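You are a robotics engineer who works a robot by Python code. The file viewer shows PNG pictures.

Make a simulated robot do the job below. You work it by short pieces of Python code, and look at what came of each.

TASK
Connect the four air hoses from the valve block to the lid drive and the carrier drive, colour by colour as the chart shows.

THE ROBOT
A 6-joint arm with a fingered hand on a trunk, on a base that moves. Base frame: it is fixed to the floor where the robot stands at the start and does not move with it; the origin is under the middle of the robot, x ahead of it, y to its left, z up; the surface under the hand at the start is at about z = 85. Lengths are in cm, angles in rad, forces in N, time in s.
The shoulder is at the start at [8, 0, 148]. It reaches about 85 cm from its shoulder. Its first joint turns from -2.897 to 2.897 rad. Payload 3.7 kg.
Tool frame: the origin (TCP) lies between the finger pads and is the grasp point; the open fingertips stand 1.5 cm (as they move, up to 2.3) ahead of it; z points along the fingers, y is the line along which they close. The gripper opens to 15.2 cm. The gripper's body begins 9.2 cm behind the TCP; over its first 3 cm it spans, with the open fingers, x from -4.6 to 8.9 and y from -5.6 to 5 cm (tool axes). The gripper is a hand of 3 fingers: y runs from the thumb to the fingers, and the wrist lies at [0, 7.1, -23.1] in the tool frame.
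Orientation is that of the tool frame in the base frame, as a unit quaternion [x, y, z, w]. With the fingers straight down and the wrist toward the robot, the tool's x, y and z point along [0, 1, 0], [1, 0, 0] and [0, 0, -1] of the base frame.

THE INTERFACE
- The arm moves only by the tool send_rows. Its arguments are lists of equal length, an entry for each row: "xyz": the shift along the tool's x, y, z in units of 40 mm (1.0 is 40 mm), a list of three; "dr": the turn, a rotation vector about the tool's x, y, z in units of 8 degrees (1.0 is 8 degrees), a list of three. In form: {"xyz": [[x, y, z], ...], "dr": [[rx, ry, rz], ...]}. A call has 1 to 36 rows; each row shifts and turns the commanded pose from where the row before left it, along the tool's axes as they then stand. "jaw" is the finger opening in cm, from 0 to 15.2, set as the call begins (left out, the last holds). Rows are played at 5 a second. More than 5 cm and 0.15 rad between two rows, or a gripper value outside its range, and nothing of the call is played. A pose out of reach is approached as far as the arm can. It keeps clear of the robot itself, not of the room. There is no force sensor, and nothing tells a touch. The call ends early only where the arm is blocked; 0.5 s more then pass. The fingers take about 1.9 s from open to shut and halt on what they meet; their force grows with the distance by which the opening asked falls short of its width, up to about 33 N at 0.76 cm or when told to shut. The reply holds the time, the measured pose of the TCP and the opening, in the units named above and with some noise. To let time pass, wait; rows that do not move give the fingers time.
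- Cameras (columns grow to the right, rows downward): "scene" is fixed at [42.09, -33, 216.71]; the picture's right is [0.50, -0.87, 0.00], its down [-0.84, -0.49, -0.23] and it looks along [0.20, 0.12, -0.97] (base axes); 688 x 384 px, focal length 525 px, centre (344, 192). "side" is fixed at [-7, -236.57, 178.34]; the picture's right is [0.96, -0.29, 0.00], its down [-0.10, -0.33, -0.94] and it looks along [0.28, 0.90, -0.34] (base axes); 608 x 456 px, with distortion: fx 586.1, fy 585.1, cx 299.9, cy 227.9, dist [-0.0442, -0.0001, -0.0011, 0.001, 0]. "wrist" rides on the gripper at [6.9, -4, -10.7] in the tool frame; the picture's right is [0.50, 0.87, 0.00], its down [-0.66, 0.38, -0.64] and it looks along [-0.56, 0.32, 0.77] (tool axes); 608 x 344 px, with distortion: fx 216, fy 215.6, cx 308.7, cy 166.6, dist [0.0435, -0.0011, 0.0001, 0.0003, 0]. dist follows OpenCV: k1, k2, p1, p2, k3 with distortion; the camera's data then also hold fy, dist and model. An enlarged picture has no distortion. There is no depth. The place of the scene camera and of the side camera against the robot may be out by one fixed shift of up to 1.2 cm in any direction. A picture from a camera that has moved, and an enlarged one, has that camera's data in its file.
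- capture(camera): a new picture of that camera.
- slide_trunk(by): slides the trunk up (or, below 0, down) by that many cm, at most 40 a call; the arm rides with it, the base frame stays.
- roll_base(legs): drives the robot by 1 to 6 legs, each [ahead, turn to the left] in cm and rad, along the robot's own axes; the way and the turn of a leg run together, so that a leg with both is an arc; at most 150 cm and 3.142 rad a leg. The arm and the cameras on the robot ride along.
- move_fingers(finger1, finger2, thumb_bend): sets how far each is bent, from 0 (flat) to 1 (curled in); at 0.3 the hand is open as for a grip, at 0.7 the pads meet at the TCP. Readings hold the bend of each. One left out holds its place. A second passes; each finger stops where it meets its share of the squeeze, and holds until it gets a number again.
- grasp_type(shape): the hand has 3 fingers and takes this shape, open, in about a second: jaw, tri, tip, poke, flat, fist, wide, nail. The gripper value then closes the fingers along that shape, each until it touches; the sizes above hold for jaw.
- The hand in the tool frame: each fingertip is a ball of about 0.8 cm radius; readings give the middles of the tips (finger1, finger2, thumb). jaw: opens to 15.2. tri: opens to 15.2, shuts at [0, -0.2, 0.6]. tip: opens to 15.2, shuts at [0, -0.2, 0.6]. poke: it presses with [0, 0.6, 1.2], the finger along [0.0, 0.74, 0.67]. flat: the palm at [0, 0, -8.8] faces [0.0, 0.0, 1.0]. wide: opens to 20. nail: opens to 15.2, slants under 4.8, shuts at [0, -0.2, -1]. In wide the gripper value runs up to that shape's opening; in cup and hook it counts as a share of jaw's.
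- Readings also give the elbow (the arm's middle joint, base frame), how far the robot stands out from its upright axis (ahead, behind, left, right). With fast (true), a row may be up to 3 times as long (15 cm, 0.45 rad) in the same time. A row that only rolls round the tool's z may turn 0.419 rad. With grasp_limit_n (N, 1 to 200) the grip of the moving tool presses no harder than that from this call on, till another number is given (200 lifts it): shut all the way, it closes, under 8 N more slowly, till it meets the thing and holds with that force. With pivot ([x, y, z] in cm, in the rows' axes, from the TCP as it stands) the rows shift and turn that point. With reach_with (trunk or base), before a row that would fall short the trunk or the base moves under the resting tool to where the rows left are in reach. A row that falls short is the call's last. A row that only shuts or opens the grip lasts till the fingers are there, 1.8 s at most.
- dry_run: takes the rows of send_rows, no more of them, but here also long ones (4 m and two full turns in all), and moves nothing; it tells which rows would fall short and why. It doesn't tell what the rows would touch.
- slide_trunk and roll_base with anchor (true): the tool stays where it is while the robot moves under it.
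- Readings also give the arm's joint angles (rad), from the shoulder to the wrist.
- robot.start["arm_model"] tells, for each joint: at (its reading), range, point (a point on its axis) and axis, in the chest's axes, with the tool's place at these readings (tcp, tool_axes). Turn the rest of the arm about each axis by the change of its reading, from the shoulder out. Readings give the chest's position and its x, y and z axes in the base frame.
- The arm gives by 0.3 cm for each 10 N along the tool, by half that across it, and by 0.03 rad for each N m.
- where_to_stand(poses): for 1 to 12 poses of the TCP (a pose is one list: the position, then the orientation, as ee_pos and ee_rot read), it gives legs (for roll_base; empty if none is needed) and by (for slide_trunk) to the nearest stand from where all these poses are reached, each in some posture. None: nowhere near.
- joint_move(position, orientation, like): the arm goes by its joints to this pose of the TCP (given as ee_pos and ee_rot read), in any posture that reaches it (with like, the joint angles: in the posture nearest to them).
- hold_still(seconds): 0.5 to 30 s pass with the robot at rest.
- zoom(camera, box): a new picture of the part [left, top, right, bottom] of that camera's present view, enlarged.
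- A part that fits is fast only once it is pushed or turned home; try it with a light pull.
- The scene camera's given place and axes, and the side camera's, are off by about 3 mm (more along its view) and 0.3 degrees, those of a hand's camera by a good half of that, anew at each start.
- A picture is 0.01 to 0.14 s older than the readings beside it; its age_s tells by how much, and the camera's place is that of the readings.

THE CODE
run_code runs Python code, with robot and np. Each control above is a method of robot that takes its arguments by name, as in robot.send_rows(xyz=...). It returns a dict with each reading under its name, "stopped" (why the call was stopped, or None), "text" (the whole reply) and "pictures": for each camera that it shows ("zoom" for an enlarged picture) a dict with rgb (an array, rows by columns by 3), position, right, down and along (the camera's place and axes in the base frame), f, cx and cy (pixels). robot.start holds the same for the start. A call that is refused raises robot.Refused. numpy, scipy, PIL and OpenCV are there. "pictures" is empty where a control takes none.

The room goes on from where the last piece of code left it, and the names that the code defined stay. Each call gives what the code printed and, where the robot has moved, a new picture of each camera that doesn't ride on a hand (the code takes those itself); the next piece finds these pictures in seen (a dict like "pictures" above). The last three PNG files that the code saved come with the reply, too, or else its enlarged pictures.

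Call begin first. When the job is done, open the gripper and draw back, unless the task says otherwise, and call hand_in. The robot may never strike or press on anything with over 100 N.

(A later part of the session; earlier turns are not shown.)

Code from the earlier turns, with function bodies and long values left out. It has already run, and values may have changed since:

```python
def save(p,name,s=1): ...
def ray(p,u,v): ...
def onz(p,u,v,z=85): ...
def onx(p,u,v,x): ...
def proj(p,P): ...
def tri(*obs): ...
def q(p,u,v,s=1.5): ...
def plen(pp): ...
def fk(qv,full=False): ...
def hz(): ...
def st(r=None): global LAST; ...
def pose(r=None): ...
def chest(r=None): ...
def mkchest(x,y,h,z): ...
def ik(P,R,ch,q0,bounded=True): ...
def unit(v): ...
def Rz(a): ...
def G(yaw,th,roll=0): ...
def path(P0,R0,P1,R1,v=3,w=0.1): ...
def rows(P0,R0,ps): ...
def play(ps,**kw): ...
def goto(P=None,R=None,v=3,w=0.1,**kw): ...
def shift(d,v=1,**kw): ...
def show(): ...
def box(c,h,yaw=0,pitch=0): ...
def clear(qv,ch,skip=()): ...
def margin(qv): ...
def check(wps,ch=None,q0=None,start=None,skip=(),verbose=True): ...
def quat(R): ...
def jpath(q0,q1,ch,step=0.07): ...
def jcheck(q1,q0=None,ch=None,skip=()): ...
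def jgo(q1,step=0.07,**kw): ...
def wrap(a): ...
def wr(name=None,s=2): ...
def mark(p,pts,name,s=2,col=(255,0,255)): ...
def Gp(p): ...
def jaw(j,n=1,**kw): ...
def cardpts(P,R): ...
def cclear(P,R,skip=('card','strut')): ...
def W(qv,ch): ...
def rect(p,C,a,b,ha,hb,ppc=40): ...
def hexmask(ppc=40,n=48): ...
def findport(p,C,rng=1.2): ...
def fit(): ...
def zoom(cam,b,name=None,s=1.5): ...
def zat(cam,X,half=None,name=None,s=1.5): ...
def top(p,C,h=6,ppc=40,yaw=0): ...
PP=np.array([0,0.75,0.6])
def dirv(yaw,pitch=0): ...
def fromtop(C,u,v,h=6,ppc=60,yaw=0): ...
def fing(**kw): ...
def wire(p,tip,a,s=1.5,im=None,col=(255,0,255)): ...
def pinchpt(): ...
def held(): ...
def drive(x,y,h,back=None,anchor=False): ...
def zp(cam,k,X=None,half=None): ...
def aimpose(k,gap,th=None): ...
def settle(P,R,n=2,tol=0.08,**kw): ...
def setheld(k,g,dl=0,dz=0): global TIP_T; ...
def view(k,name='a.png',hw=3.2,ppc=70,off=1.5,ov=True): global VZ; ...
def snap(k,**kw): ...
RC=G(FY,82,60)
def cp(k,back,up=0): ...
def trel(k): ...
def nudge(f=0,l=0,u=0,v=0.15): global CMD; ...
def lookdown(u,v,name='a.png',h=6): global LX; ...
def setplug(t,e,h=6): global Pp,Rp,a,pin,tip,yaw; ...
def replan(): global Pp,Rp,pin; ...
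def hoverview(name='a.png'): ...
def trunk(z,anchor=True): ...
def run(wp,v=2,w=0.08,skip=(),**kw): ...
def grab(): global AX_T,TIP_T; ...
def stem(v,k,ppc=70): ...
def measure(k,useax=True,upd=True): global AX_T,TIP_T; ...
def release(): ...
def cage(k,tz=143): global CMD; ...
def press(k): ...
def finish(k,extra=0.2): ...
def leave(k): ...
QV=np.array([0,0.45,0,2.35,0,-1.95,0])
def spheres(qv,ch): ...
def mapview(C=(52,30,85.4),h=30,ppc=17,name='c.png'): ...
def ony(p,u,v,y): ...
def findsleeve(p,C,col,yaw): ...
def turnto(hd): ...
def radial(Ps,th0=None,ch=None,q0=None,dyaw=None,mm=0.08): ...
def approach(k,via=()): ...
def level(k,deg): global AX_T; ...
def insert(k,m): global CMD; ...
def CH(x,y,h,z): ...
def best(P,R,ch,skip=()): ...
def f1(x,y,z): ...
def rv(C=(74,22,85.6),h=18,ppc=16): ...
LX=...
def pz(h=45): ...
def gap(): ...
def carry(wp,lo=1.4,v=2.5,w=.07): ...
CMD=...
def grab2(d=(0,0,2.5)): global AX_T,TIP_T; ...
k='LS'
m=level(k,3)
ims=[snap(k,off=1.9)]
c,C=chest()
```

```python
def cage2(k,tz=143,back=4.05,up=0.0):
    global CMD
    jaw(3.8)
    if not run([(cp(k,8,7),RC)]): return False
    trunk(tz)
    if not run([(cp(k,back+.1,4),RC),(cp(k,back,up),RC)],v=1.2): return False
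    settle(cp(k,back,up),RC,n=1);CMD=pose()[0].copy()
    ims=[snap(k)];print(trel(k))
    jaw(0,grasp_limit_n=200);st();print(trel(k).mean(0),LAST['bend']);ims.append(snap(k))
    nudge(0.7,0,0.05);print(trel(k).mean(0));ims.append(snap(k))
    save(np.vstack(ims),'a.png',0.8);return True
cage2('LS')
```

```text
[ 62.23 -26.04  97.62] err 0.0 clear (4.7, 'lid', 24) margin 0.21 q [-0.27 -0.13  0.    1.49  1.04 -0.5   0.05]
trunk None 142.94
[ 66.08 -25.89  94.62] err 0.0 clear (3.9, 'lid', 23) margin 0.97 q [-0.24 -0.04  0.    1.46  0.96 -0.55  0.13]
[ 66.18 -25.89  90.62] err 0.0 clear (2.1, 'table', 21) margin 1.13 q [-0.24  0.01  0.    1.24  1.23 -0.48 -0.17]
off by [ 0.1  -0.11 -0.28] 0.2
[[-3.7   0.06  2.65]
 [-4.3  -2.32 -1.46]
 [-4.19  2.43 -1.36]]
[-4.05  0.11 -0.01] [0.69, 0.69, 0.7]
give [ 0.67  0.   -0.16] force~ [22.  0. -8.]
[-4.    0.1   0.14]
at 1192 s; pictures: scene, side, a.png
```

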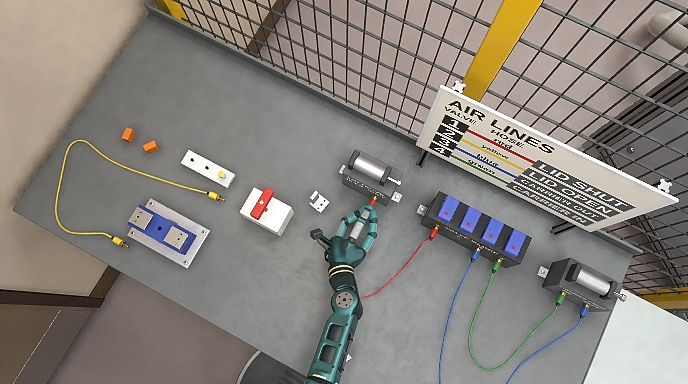

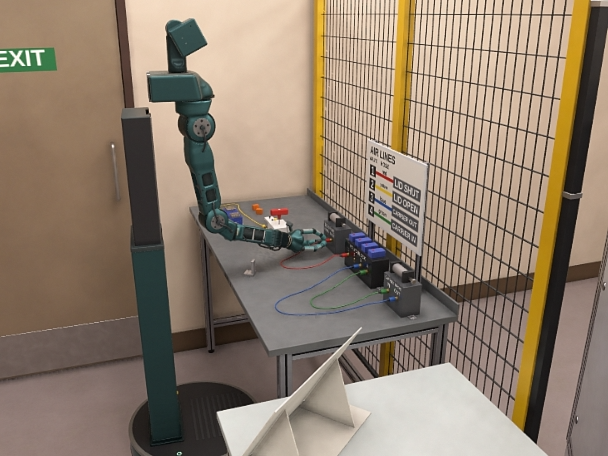

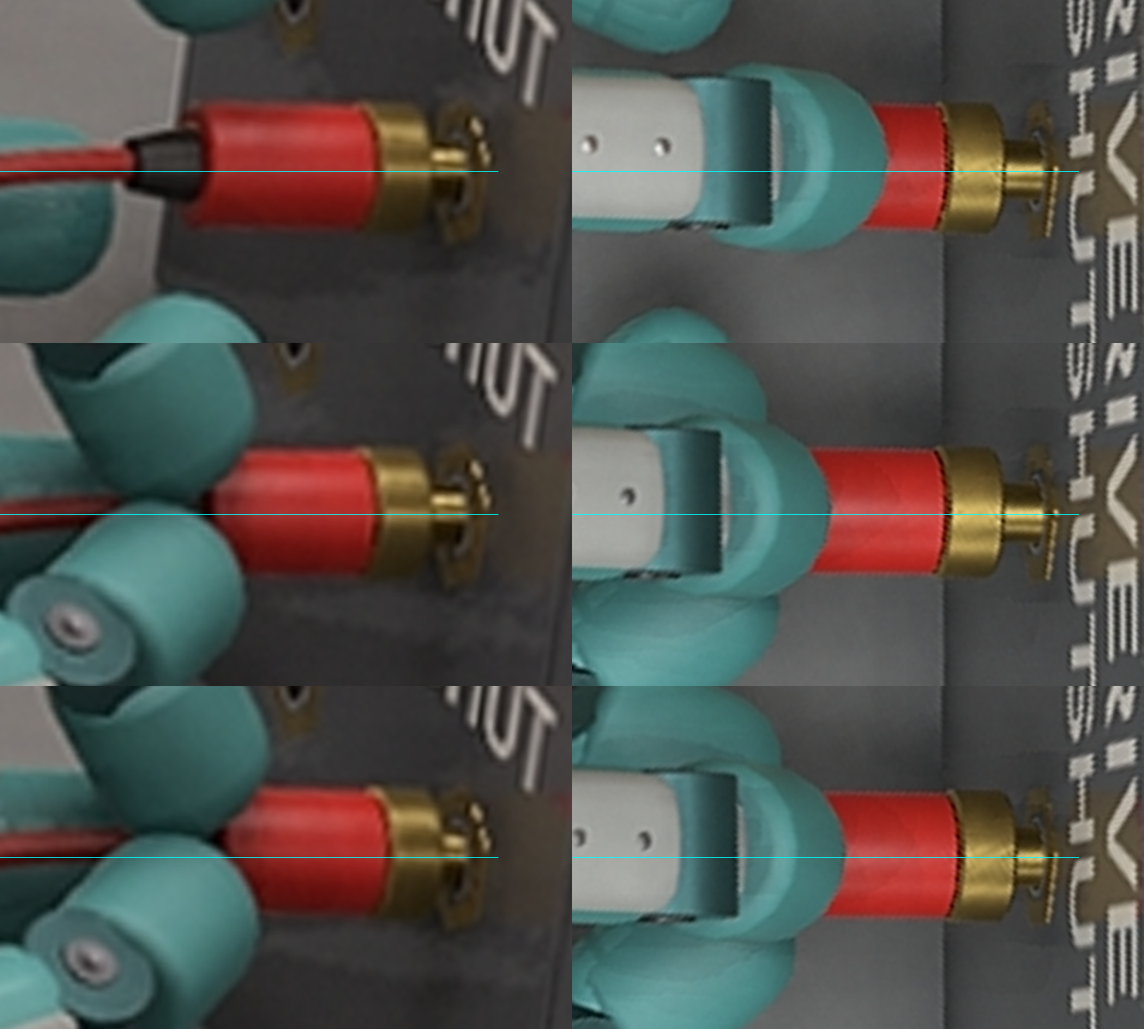

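```python
nudge(0.5,0,-0.03);print(trel(k).mean(0));save(snap(k),'a.png',0.9)
```

```text
give [ 0.7   0.04 -0.18] force~ [23.  3. -9.]
[-3.54  0.06  0.13]
at 1194 s; pictures: scene, side, a.png
```

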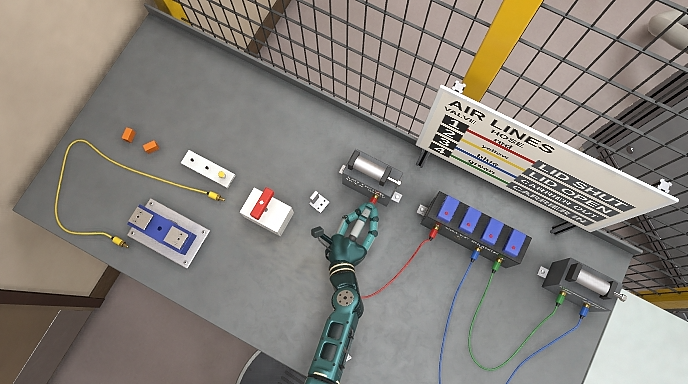

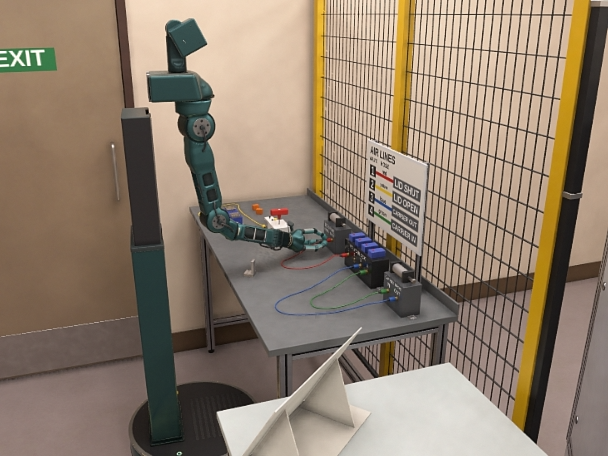

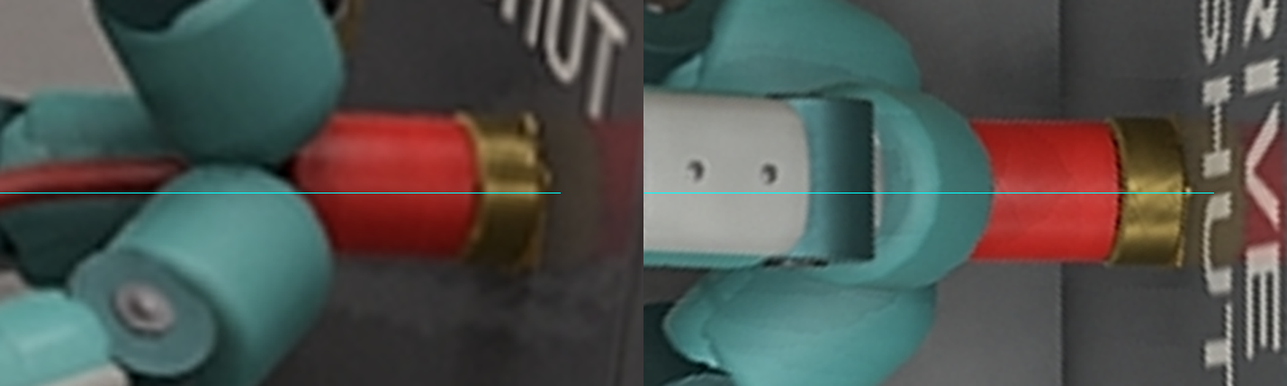

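```python
finish('LS',0.1);leave('LS')
run([((60,-30,112),G(5,70))],v=2.5)
def minth(P,ch):
    sh=ch[0]+ch[1]@[8,0,0];P=np.array(P,float);az=np.degrees(np.arctan2(*(P-sh)[1::-1]));d=ch[1].T@(P-sh)
    for th in range(38,150,6):
        q1,e=ik(P,G(az,th),ch,[-np.arctan2(d[1],d[0]),.8,0,1.6,0,-1.7,0])
        if e<.01 and margin(q1)>=.08: return th
for stand in [(-4,-12,0),(-2,-10,0),(-6,-8,0),(-8,-8,0)]:
    R=G(-80,38)
    print(stand,[(z,best(np.array([29.4,28.5,85.9])-R@PP,R,CH(*stand,z),skip=('table',))) for z in (130,136)])
    print([minth(P,CH(*stand,147.8)) for P in [(36,32,110),(42,32,130),(46,25,150),(47,17,165),(47,17,185),(50,0,187),(50,-17,185),(50,-17,166),(40,-14,150),(32,-17,135),(36,-27,120),(40,-38,108),(50,-46,98)]])
```

```text
give [ 0.8   0.04 -0.18] force~ [26.  3. -9.]
give [-0.23  0.06 -0.18] force~ [ -9.   4. -13.]
trunk None 147.91
[ 60. -30. 112.] err 0.0 clear (9.3, 'lid', 23) margin 0.3 q [-0.31 -0.06  0.    2.27 -0.1  -1.7   0.15]
(-4, -12, 0) [(130, (0.46, (4.0, 'fixb', 23), array([-1.12,  0.91,  0.  ,  0.66,  0.02, -1.54,  2.52]))), (136, None)]
[56, 80, 110, 122, 128, 140, 140, 146, None, 140, 104, 56, 38]
(-2, -10, 0) [(130, (0.31, (4.0, 'fixb', 23), array([-1.14,  0.77,  0.  ,  0.95,  0.02, -1.69,  2.54]))), (136, (0.46, (4.0, 'fixb', 23), array([-1.14,  0.81,  0.  ,  0.65,  0.02, -1.43,  2.54])))]
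[56, 86, 110, 128, 134, 140, 140, None, None, 146, 104, 56, 38]
(-6, -8, 0) [(130, (0.31, (4.0, 'fixb', 23), array([-1.06,  0.77,  0.  ,  0.95,  0.02, -1.69,  2.46]))), (136, (0.55, (4.0, 'fixb', 23), array([-1.06,  0.81,  0.  ,  0.64,  0.02, -1.43,  2.45])))]
[56, 86, 110, 128, 134, 134, 134, 128, None, 140, 98, 56, 38]
(-8, -8, 0) [(130, (0.36, (4.0, 'fixb', 23), array([-1.03,  0.82,  0.  ,  0.85,  0.02, -1.65,  2.43]))), (136, (0.42, (4.0, 'fixb', 23), array([-1.03,  0.9 ,  0.  ,  0.45,  0.02, -1.32,  2.42])))]
[56, 80, 104, 122, 128, 134, 134, 128, None, 140, 92, 56, 38]
at 1206 s; pictures: scene, side, c.png
```

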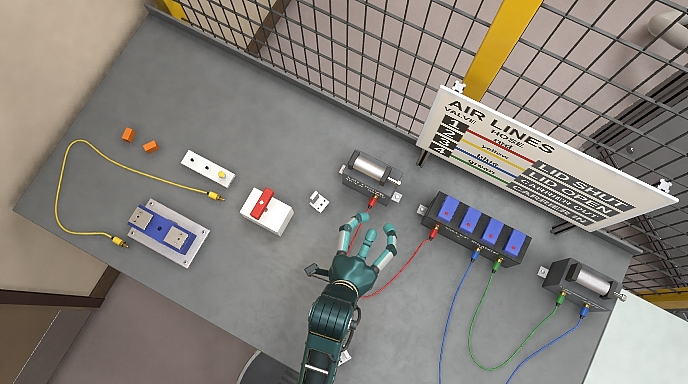

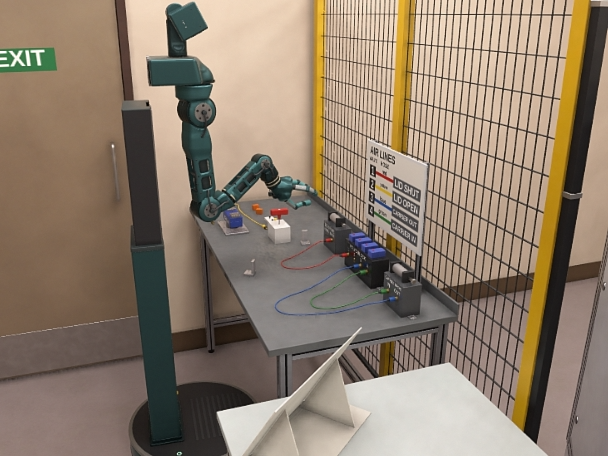

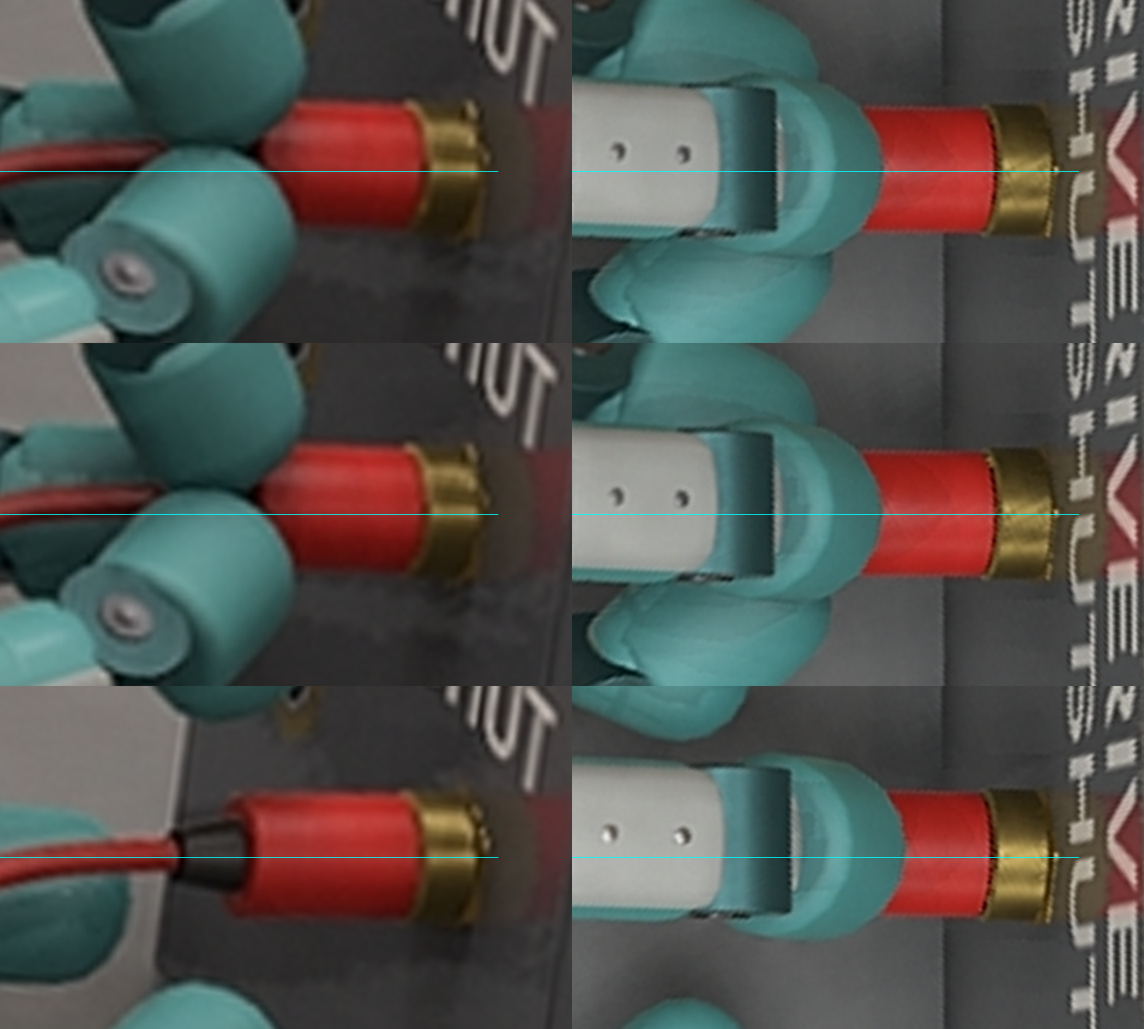

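```python
if jcheck(QV)>5:
    jgo(QV);drive(-13,-3,0,back=True)
    fing(thumb_bend=1.0);fing(finger1=0.62,finger2=0.62)
    lookdown(113,238);show()
```

```text
jcheck clear (13.2, 'chart', 23) min tcp z 112.1 end [ 70.05 -40.36 134.59] [ 1.   -0.04 -0.02]
drive None [-12.88, -2.68, -0.007]
bend [0.6, 0.6, 1.0] [[2.38, 1.39, 0.5], [-2.37, 1.38, 0.6], [0.07, 2.85, -4.35]]
bend [0.62, 0.62, 1.0] [[2.04, 1.24, 0.63], [-1.94, 1.28, 0.56], [0.06, 3.06, -3.96]]
[29.62 26.24 85.75]
t 1218.9 tcp [48.33, -3.11, 134.49] q [-0.003, 0.45, 0.0, 2.342, -0.01, -1.943, 0.002] base [-12.88, -2.68, -0.008] chest z 147.81 tips [[2.04, 1.24, 0.63], [-1.94, 1.28, 0.56], [0.06, 3.06, -3.96]]
at 1219 s; pictures: scene, side, a.png
```

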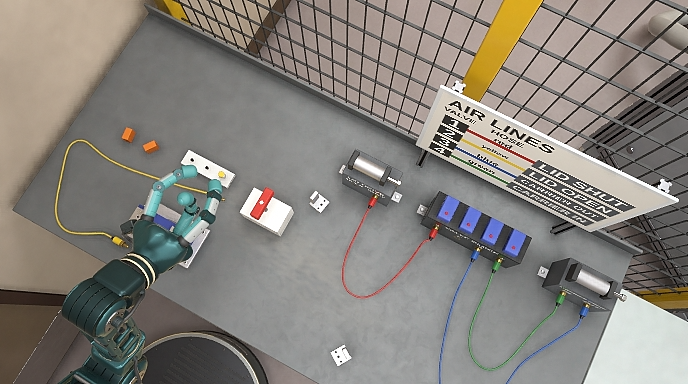

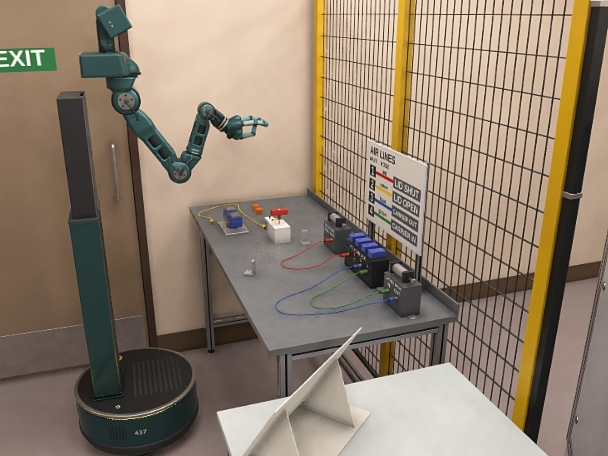

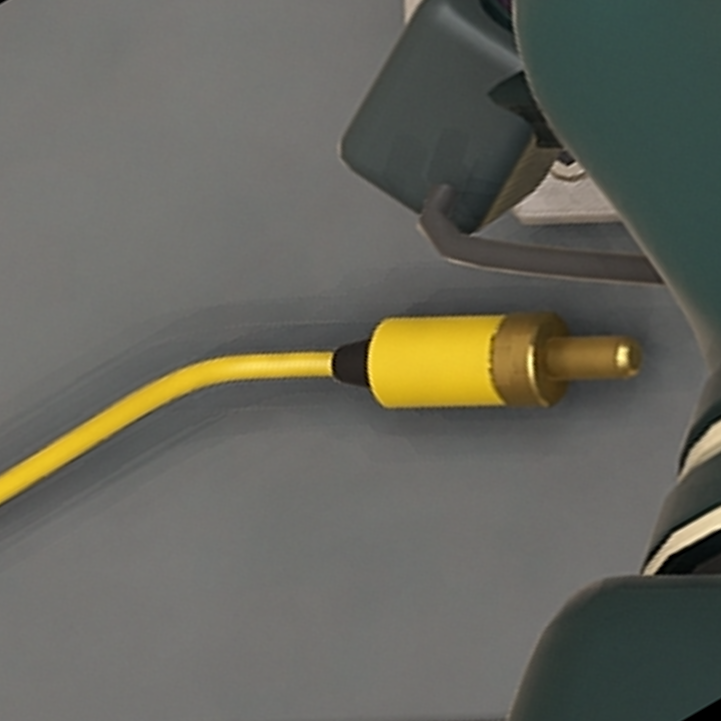

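```python
HP=fromtop(LX,240,365,h=6);HP[2]=85.9;print(HP)
R=G(-84,38)
if run([((34,28,116),G(35,64)),((32,29,105),G(0,42))],v=3):
    trunk(141)
    if run([((29.5,29.5,101),G(-45,38)),((29.5,29.5,100),R)],v=2):
        trunk(135,anchor=False);st()
        run([(HP+[0,0,2.3]-R@PP,R)],v=1.2,skip=('table',));show()
        Cc=np.r_[HP[:2],85.7];pw=wr();z=zat('scene',Cc)
        save(np.hstack([top(pw,Cc,6,50),top(z,Cc,6,50)]),'a.png')
```

```text
[29.54 28.24 85.9 ]
[ 34.  28. 116.] err 0.22 clear (20.5, 'fix', 30) margin 0.0 q [-0.7   0.25  0.    2.15 -0.04 -1.98  0.06]
[ 32.  29. 105.] err 0.56 clear (11.5, 'fix', 24) margin 0.0 q [-0.88  0.4   0.    1.65 -0.03 -2.01  0.86]
NOT RUN
at 1219 s; pictures: none, as the robot has not moved
```

```python
if run([((34,28,116),G(35,68)),((32,29,105),G(5,48)),((29.5,29.5,101),G(-45,38)),((29.5,29.5,100),R)],v=2.5):
    trunk(136,anchor=False);st()
    run([(HP+[0,0,2.3]-R@PP,R)],v=1.2,skip=('table',));show()
    Cc=np.r_[HP[:2],85.7];pw=wr();z=zat('scene',Cc)
    save(np.hstack([top(pw,Cc,6,50),top(z,Cc,6,50)]),'a.png')
```

```text
[ 34.  28. 116.] err 0.0 clear (20.2, 'fix', 30) margin 0.03 q [-0.71  0.2   0.    2.17 -0.04 -1.88  0.07]
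[ 32.  29. 105.] err 0.0 clear (11.8, 'fix', 24) margin 0.05 q [-0.9   0.33  0.    1.72 -0.11 -1.95  0.76]
[ 29.5  29.5 101. ] err 0.0 clear (9.3, 'fix', 24) margin 0.06 q [-0.94  0.57  0.    1.23  0.04 -1.79  1.73]
[ 29.5  29.5 100. ] err 0.0 clear (7.9, 'fix', 23) margin 0.25 q [-0.89  0.79  0.    0.78  0.02 -1.54  2.35]
trunk None 136.01
[29.44 29.19 88.21] err 0.0 clear (4.3, 'fixb', 23) margin 0.44 q [-0.89  0.76  0.    0.82  0.02 -1.56  2.35]
t 1233.3 tcp [29.39, 29.23, 88.2] q [-0.887, 0.773, 0.0, 0.81, 0.026, -1.559, 2.349] base [-12.88, -2.68, -0.008] chest z 136.0 tips [[2.04, 1.24, 0.63], [-1.94, 1.28, 0.56], [0.06, 3.06, -3.96]]
at 1233 s; pictures: scene, side, a.png
```

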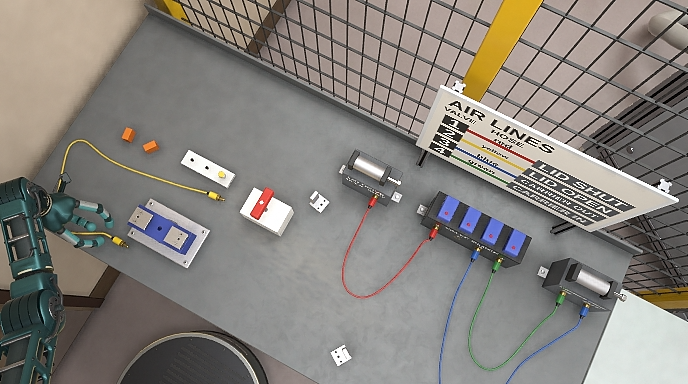

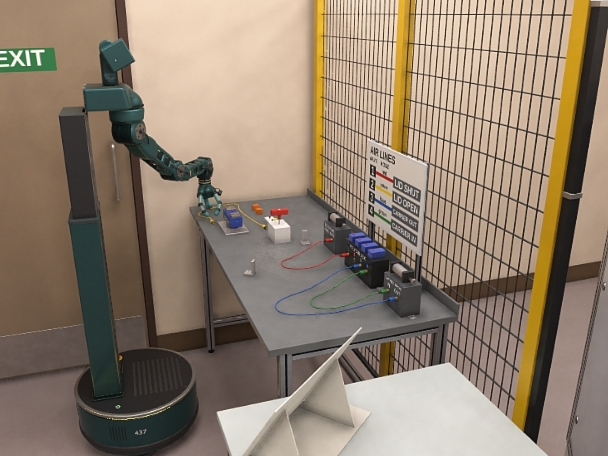

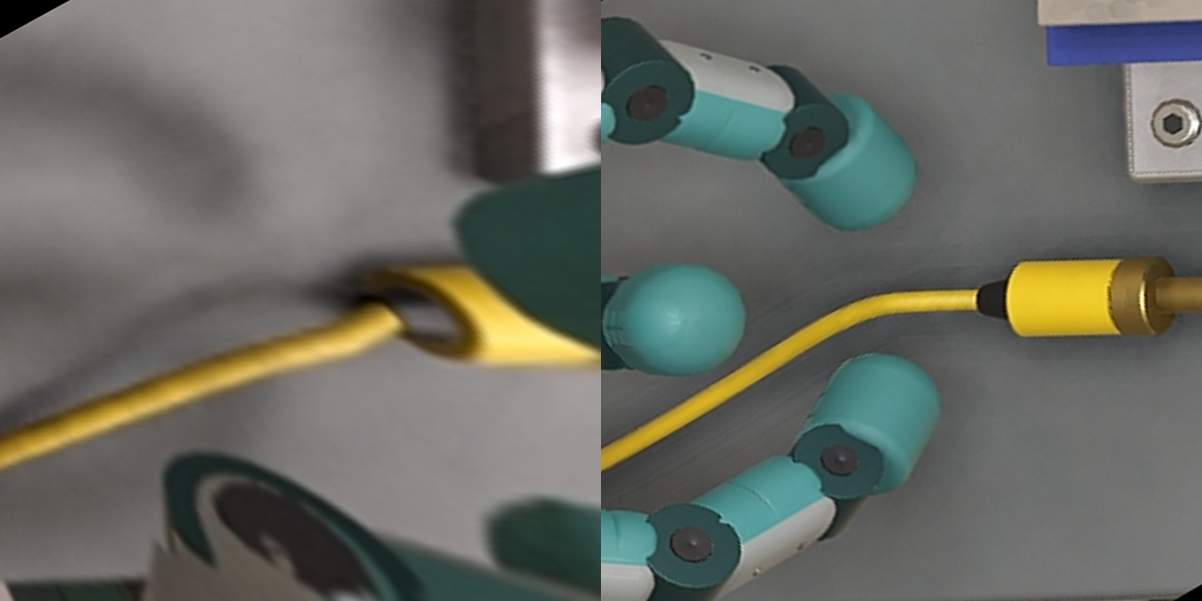

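```python
goto(np.array([29.5,28.25,86.35])-R@np.array([0,0.45,0.55]),R,v=0.7);st()
fing(finger1=0.71,finger2=0.71);print(pinchpt());ims=[pz()]
P0,R0=pose();goto(P0+[0.3,1.5,3],R0,v=0.6);st();print(LAST['fingertips'][:2]);ims.append(pz())
P0,R0=pose();goto(P0+[2,3,3],R0,v=0.8)
trunk(148,anchor=False);st(robot.hold_still(seconds=3));print(LAST['fingertips'][:2]);ims.append(pz())
save(np.vstack(ims),'a.png');zat('side',pinchpt()-[0,0,7],55,'b.png');show()
```

```text
bend [0.69, 0.69, 1.0] [[0.82, 0.57, 0.72], [-0.94, 0.53, 0.68], [0.02, 2.85, -4.08]]
[29.45 28.18 86.33]
[[0.82, 0.57, 0.72], [-0.94, 0.53, 0.68]]
off by [-0.19 -0.23 -0.05] 0.3
trunk None 147.53
[[0.82, 0.57, 0.72], [-0.94, 0.53, 0.68]]
t 1245.7 tcp [31.66, 33.38, 104.31] q [-0.901, 1.133, 0.0, 0.209, 0.03, -1.314, 2.358] base [-12.88, -2.68, -0.008] chest z 147.54 tips [[0.82, 0.57, 0.72], [-0.94, 0.53, 0.68], [-0.03, 2.92, -3.97]]
at 1247 s; pictures: scene, side, a.png, b.png
```

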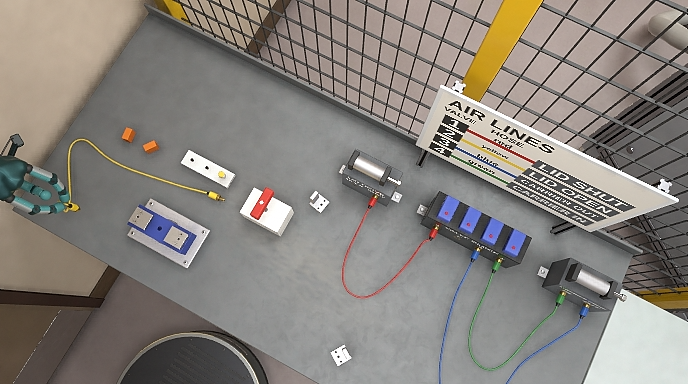

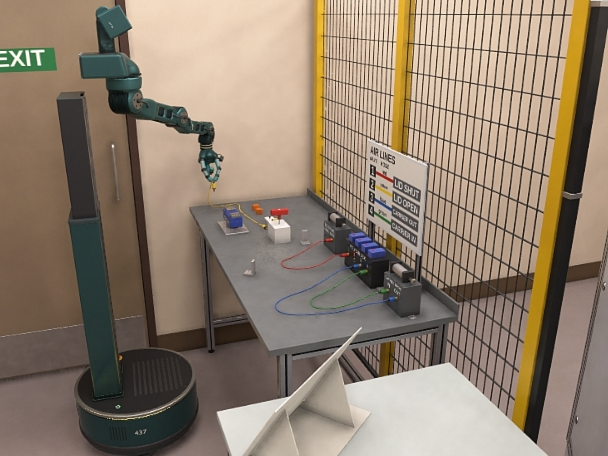

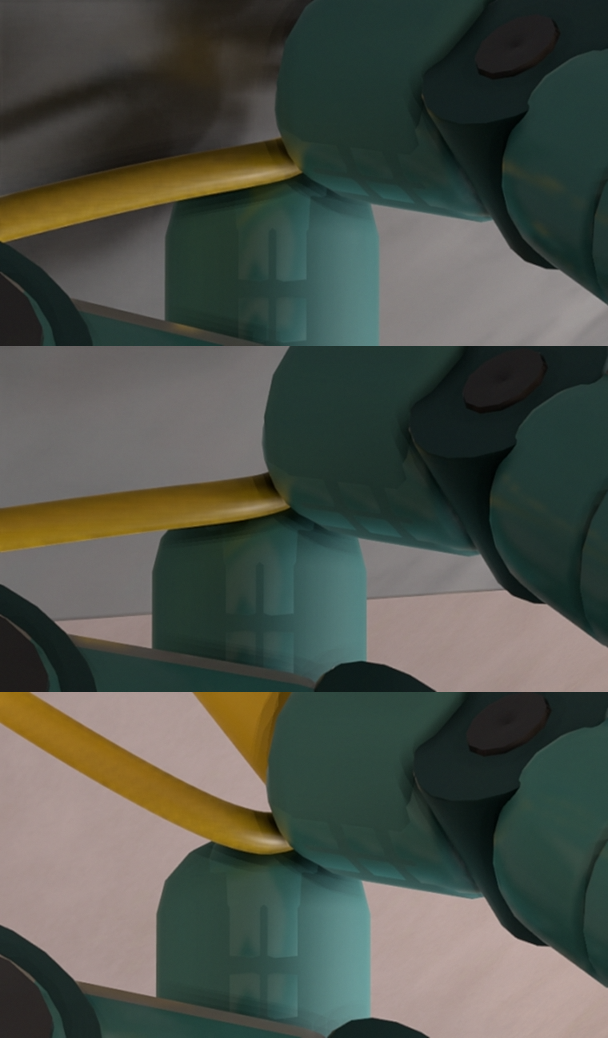

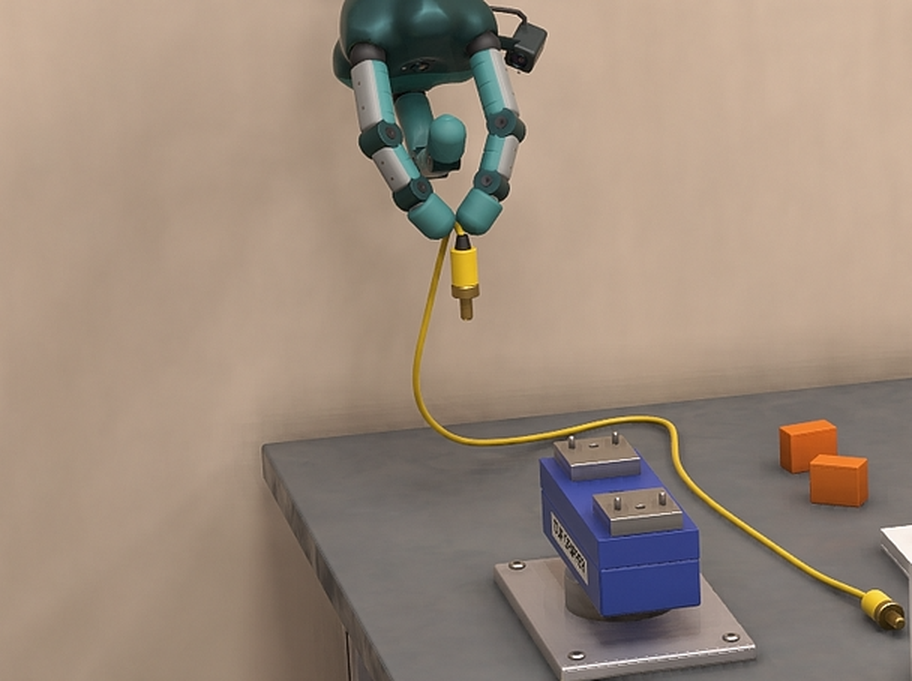

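```python
WY=[(np.array([34,33,106.]),G(-40,38)),(np.array([37,34,109.]),G(10,46))]+radial([(40,34,116),(44,33,130),(46,28,146),(47.5,20,160),(47.5,16,170),(48,15,187)])
if carry(WY[:6],lo=1.5,v=2,w=.08):
    p1=robot.capture(camera='side')['pictures']['side'];save(p1['rgb'][0:300,110:440],'b.png',2.5)
    carry(WY[6:],lo=1.5,v=1.2,w=.05)
st(robot.hold_still(seconds=1.5))
p1=robot.capture(camera='side')['pictures']['side'];save(p1['rgb'][0:300,110:440],'a.png',2.5);show()
```

```text
[ 40.  34. 116.] 39 62 [-0.69  0.47  0.    1.8  -0.   -1.89  0.  ]
[ 44.  33. 130.] 36 78 [-0.64  0.61  0.    1.96 -0.   -1.91  0.  ]
[ 46.  28. 146.] 31 98 [-0.55  0.76  0.    2.14 -0.   -1.89  0.  ]
[ 47.5  20.  160. ] 23 114 [-0.41  0.96  0.    2.19 -0.   -1.86 -0.  ]
[ 47.5  16.  170. ] 20 122 [-0.35  1.17  0.    2.12 -0.   -1.86 -0.  ]
[ 48.  15. 187.] 18 122 [-0.33  1.67  0.    1.65 -0.   -1.89 -0.  ]
[ 34.  33. 106.] err 3.07 clear (7.8, 'wall', 22) margin 0.0 q [-0.92  1.22  0.    0.03  0.02 -1.36  1.65]
[ 37.  34. 109.] err 7.78 clear (7.6, 'wall', 22) margin 0.0 q [-0.89  1.26  0.    0.03 -0.1  -1.49  0.82]
[ 40.  34. 116.] err 13.15 clear (10.2, 'wall', 22) margin 0.0 q [-0.69  1.39  0.    0.03 -0.   -1.52  0.  ]
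[ 44.  33. 130.] err 15.97 clear (13.9, 'wall', 26) margin 0.0 q [-0.64  1.64  0.    0.03 -0.   -1.6   0.  ]
[ 46.  28. 146.] err 19.56 clear (15.4, 'wall', 26) margin 0.0 q [-0.55  1.93  0.    0.03 -0.   -1.69  0.  ]
[ 47.5  20.  160. ] err 20.76 clear (21.5, 'wall', 26) margin 0.0 q [-0.42  2.16  0.    0.03 -0.01 -1.69  0.01]
NOT RUN
t 1248.6 tcp [31.66, 33.38, 104.32] q [-0.901, 1.133, 0.0, 0.209, 0.03, -1.314, 2.358] base [-12.88, -2.68, -0.008] chest z 147.54 tips [[0.82, 0.57, 0.72], [-0.94, 0.53, 0.68], [-0.03, 2.92, -3.97]]
at 1249 s; pictures: scene, side, a.png
```

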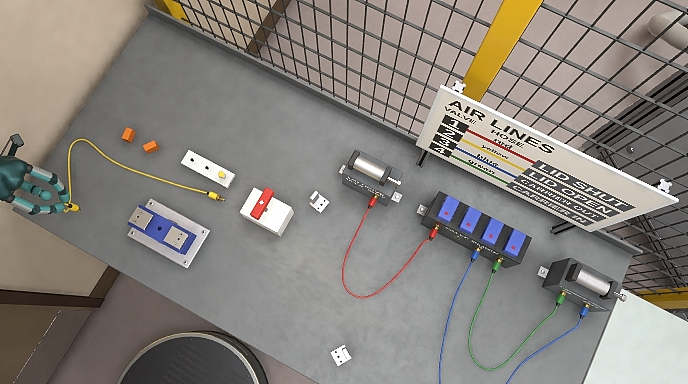

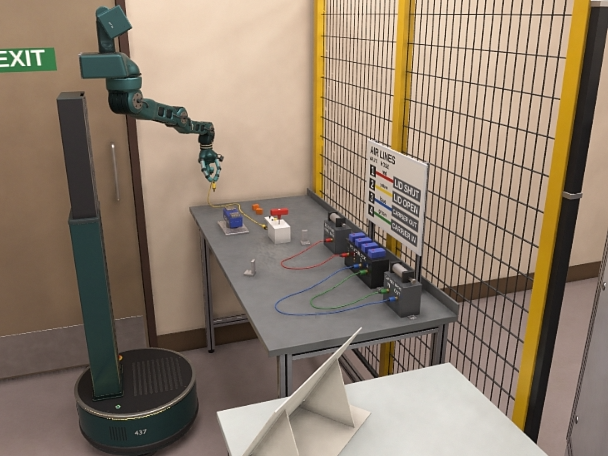

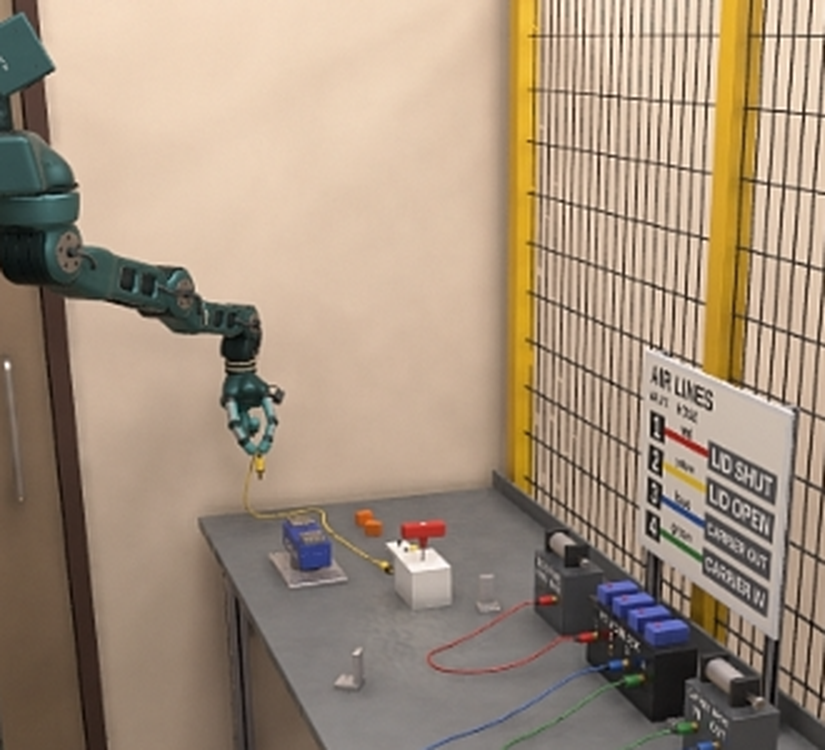

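```python
W0=[(np.array([31,32.5,104.5]),G(-65,38)),(np.array([33,33,105.]),G(-30,38))]+WY[1:]
if carry(W0[:7],lo=1.5,v=2,w=.08):
    p1=robot.capture(camera='side')['pictures']['side'];save(p1['rgb'][0:300,110:440],'b.png',2.5)
    carry(W0[7:],lo=1.5,v=1.2,w=.05)
    st(robot.hold_still(seconds=1.5))
p1=robot.capture(camera='side')['pictures']['side'];save(p1['rgb'][0:300,110:440],'a.png',2.5);show()
```

```text
[ 31.   32.5 104.5] err 1.87 clear (9.0, 'wall', 22) margin 0.0 q [-0.93  1.19  0.    0.03  0.02 -1.28  2.08]
[ 33.  33. 105.] err 4.17 clear (7.6, 'wall', 22) margin 0.0 q [-0.93  1.2   0.    0.03  0.02 -1.38  1.51]
[ 37.  34. 109.] err 7.78 clear (7.6, 'wall', 22) margin 0.0 q [-0.89  1.26  0.    0.03 -0.1  -1.49  0.82]
[ 40.  34. 116.] err 13.15 clear (10.2, 'wall', 22) margin 0.0 q [-0.69  1.39  0.    0.03 -0.   -1.52  0.  ]
[ 44.  33. 130.] err 15.97 clear (13.9, 'wall', 26) margin 0.0 q [-0.64  1.64  0.    0.03 -0.   -1.6   0.  ]
[ 46.  28. 146.] err 19.56 clear (15.4, 'wall', 26) margin 0.0 q [-0.55  1.93  0.    0.03 -0.   -1.69  0.  ]
[ 47.5  20.  160. ] err 20.76 clear (21.5, 'wall', 26) margin 0.0 q [-0.42  2.16  0.    0.03 -0.01 -1.69  0.01]
NOT RUN
t 1248.6 tcp [31.66, 33.38, 104.32] q [-0.901, 1.133, 0.0, 0.209, 0.03, -1.314, 2.358] base [-12.88, -2.68, -0.008] chest z 147.54 tips [[0.82, 0.57, 0.72], [-0.94, 0.53, 0.68], [-0.03, 2.92, -3.97]]
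at 1249 s; pictures: a.png
```

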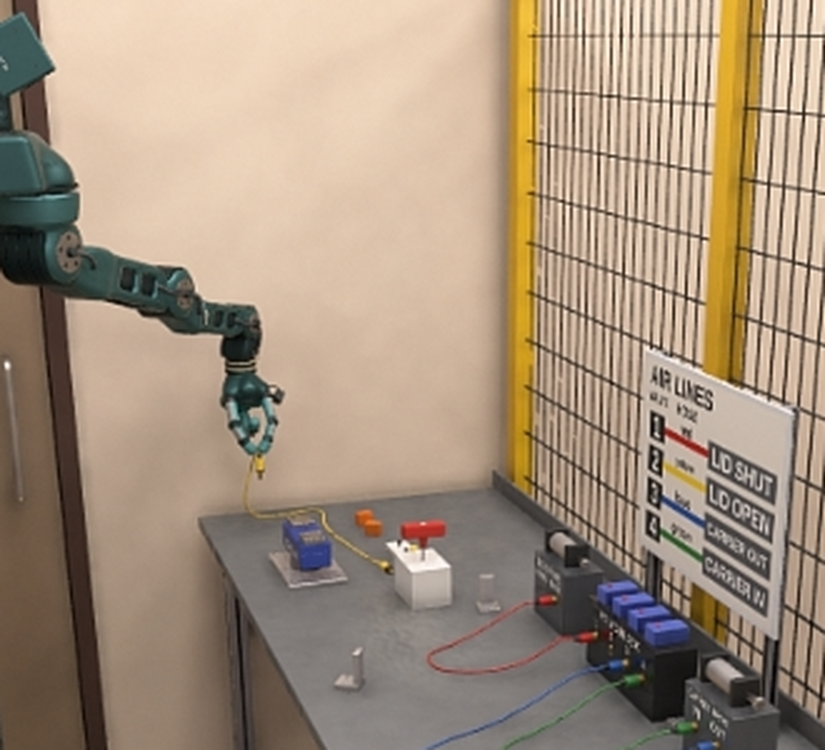

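```python
P0,R0=pose();goto(P0+[-0.7,-1.5,0.8],R0,v=0.6);st();show();check(W0)
```

```text
t 1250.4 tcp [30.97, 31.76, 105.23] q [-0.892, 0.904, 0.0, 0.733, 0.028, -1.607, 2.358] base [-12.88, -2.68, -0.008] chest z 147.87 tips [[0.82, 0.57, 0.72], [-0.94, 0.53, 0.68], [0.0, 2.96, -3.98]]
[ 31.   32.5 104.5] err 0.0 clear (10.2, 'wall', 22) margin 0.33 q [-0.93  0.82  0.    0.87  0.03 -1.68  2.07]
[ 33.  33. 105.] err 0.0 clear (9.8, 'wall', 22) margin 0.15 q [-0.93  0.68  0.    1.17  0.04 -1.86  1.45]
[ 37.  34. 109.] err 0.0 clear (11.1, 'wall', 22) margin 0.04 q [-0.86  0.57  0.    1.49 -0.07 -1.97  0.65]
[ 40.  34. 116.] err 0.0 clear (17.2, 'wall', 22) margin 0.04 q [-0.69  0.47  0.    1.79 -0.   -1.88  0.  ]
[ 44.  33. 130.] err 0.0 clear (20.7, 'wall', 26) margin 0.11 q [-0.64  0.6   0.    1.96 -0.   -1.9   0.  ]
[ 46.  28. 146.] err 0.0 clear (22.7, 'wall', 26) margin 0.1 q [-0.55  0.75  0.    2.14 -0.   -1.88  0.  ]
[ 47.5  20.  160. ] err 0.0 clear (27.7, 'wall', 22) margin 0.12 q [-0.42  0.95  0.    2.2  -0.   -1.85 -0.  ]
[ 47.5  16.  170. ] err 0.0 clear (33.1, 'wall', 22) margin 0.14 q [-0.35  1.16  0.    2.13 -0.   -1.86 -0.  ]
[ 48.  15. 187.] err 0.0 clear (35.4, 'wall', 22) margin 0.09 q [-0.33  1.66  0.    1.66 -0.   -1.89 -0.  ]
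at 1251 s; pictures: scene, side
```

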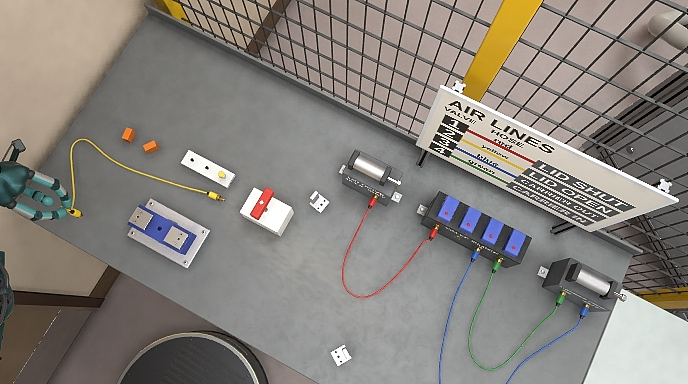

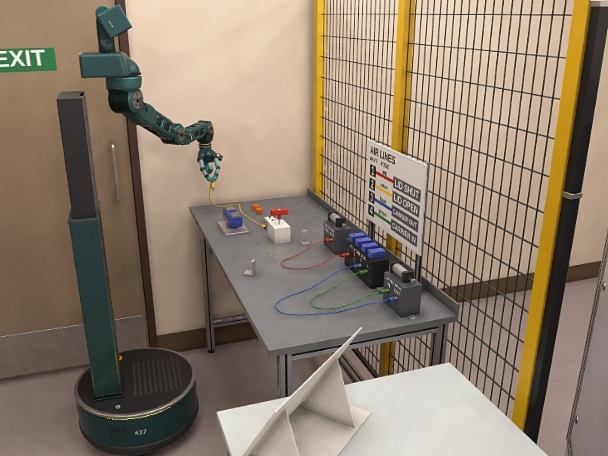

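```python
if carry(W0[:7],lo=1.5,v=2,w=.08):
    p1=robot.capture(camera='side')['pictures']['side'];save(p1['rgb'][0:300,110:440],'b.png',2.5)
    carry(W0[7:],lo=1.5,v=1.2,w=.05)
    st(robot.hold_still(seconds=1.5))
p1=robot.capture(camera='side')['pictures']['side'];save(p1['rgb'][0:300,110:440],'a.png',2.5);show()
```

```text
off by [-0.02  0.23 -0.2 ] 0.3
[ 31.  32. 104.] 1.76; [ 33.  33. 105.] 1.76; [ 37.  34. 109.] 1.78; [ 40.  34. 116.] 1.78; [ 44.  33. 130.] 1.78; [ 46.  28. 146.] 1.77; [ 48.  20. 160.] 1.77; off by [-0.24 -0.06 -0.25] 0.4
[ 48.  16. 170.] 1.77; [ 48.  15. 187.] 1.77; t 1278.1 tcp [48.01, 15.22, 187.11] q [-0.332, 1.663, 0.0, 1.655, 0.003, -1.883, 0.002] base [-12.88, -2.68, -0.008] chest z 147.87 tips [[0.83, 0.51, 0.73], [-0.94, 0.53, 0.68], [0.04, 2.87, -4.19]]
at 1278 s; pictures: scene, side, b.png, a.png
```

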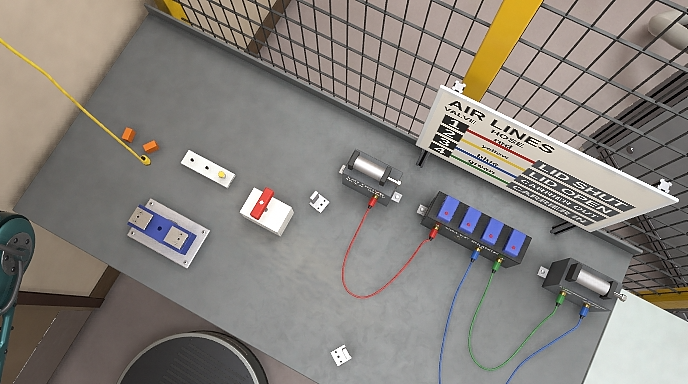

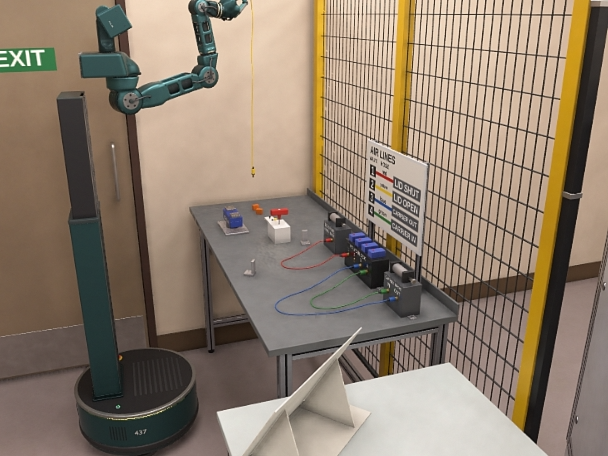

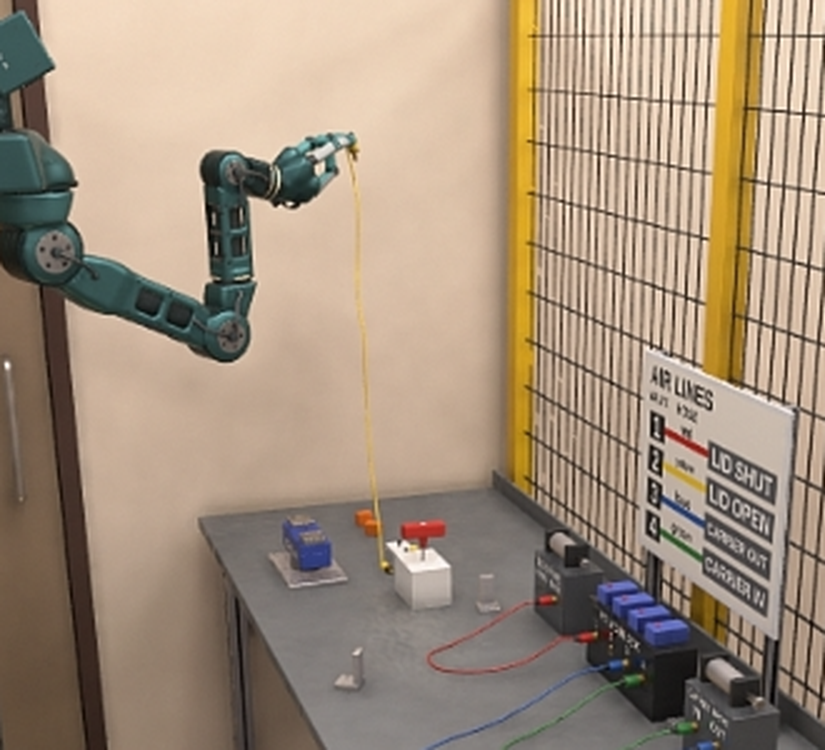

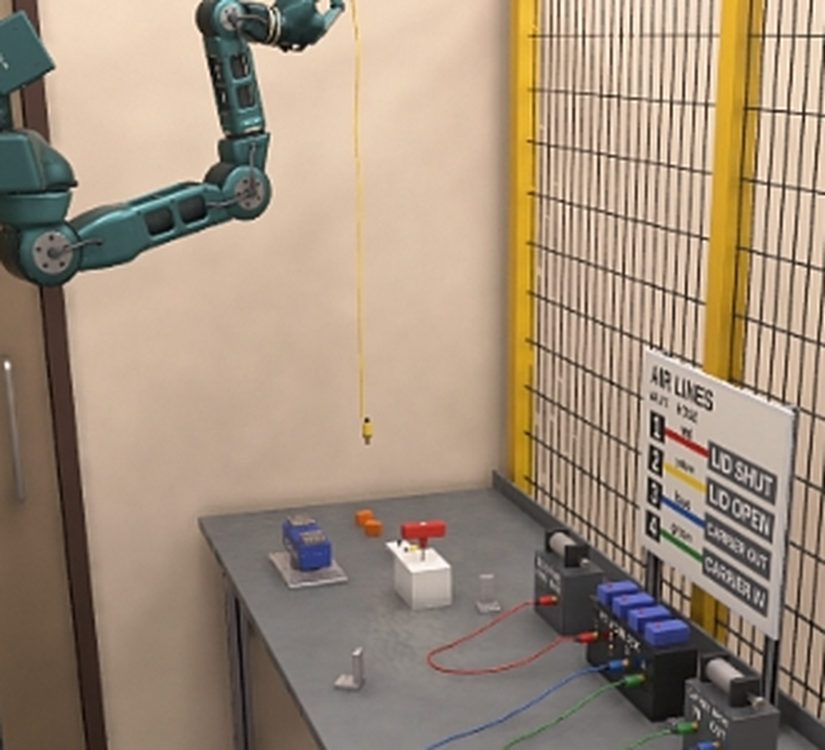

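```python
WA=radial([(49,0,187),(50,-17,187),(51,-17,178),(51,-17,169)])
if carry(WA,lo=1.5,v=1.3,w=.03): st(robot.hold_still(seconds=2))
zat('side',np.array([50,-17,95]),70,'a.png');show()
WB=radial([(50,-17,164),(46,-15,158),(42,-11,151),(38,-7,143),(33,-10,133),(34,-19,123),(40,-28,112),(42,-38,103)])
```

```text
[ 49.   0. 187.] 3 126 [-0.06  1.62  0.    1.76 -0.   -1.88 -0.  ]
[ 50. -17. 187.] -15 118 [ 0.25  1.71  0.    1.58 -0.   -1.92 -0.  ]
[ 51. -17. 178.] -14 118 [ 0.24  1.44  0.    1.84 -0.   -1.92 -0.  ]
[ 51. -17. 169.] -14 118 [ 0.24  1.18  0.    2.05 -0.   -1.87 -0.  ]
off by [-0.1  -0.31  0.08] 0.3
[ 49.   0. 187.] 1.77; [ 50. -17. 187.] 1.77; [ 51. -17. 178.] 1.77; [ 51. -17. 169.] 1.77; t 1294.1 tcp [51.0, -16.98, 169.1] q [0.246, 1.182, 0.0, 2.053, 0.005, -1.869, -0.002] base [-12.88, -2.68, -0.008] chest z 147.81 tips [[0.83, 0.51, 0.73], [-0.94, 0.53, 0.68], [0.04, 2.91, -4.22]]
[ 50. -17. 164.] -15 118 [ 0.25  1.03  0.    2.17 -0.   -1.84 -0.  ]
[ 46. -15. 158.] -14 118 [ 0.23  0.82  0.    2.41 -0.   -1.86 -0.  ]
[ 42. -11. 151.] -10 134 [ 0.17  0.32  0.    2.48 -0.   -1.16  0.  ]
[ 38.  -7. 143.] -6 138 [ 0.09 -0.04  0.    2.44 -0.   -0.69  0.  ]
[ 33. -10. 133.] -11 126 [ 0.18 -0.35  0.    2.47 -0.   -0.62  0.  ]
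[ 34. -19. 123.] -23 98 [ 0.39 -0.24  0.    2.46 -0.   -1.2   0.  ]
[ 40. -28. 112.] -29 62 [ 0.51  0.25  0.    1.99 -0.   -1.86  0.  ]
[ 42. -38. 103.] -37 38 [ 0.64  0.66  0.    1.14 -0.   -1.83  0.  ]
at 1295 s; pictures: scene, side, a.png
```

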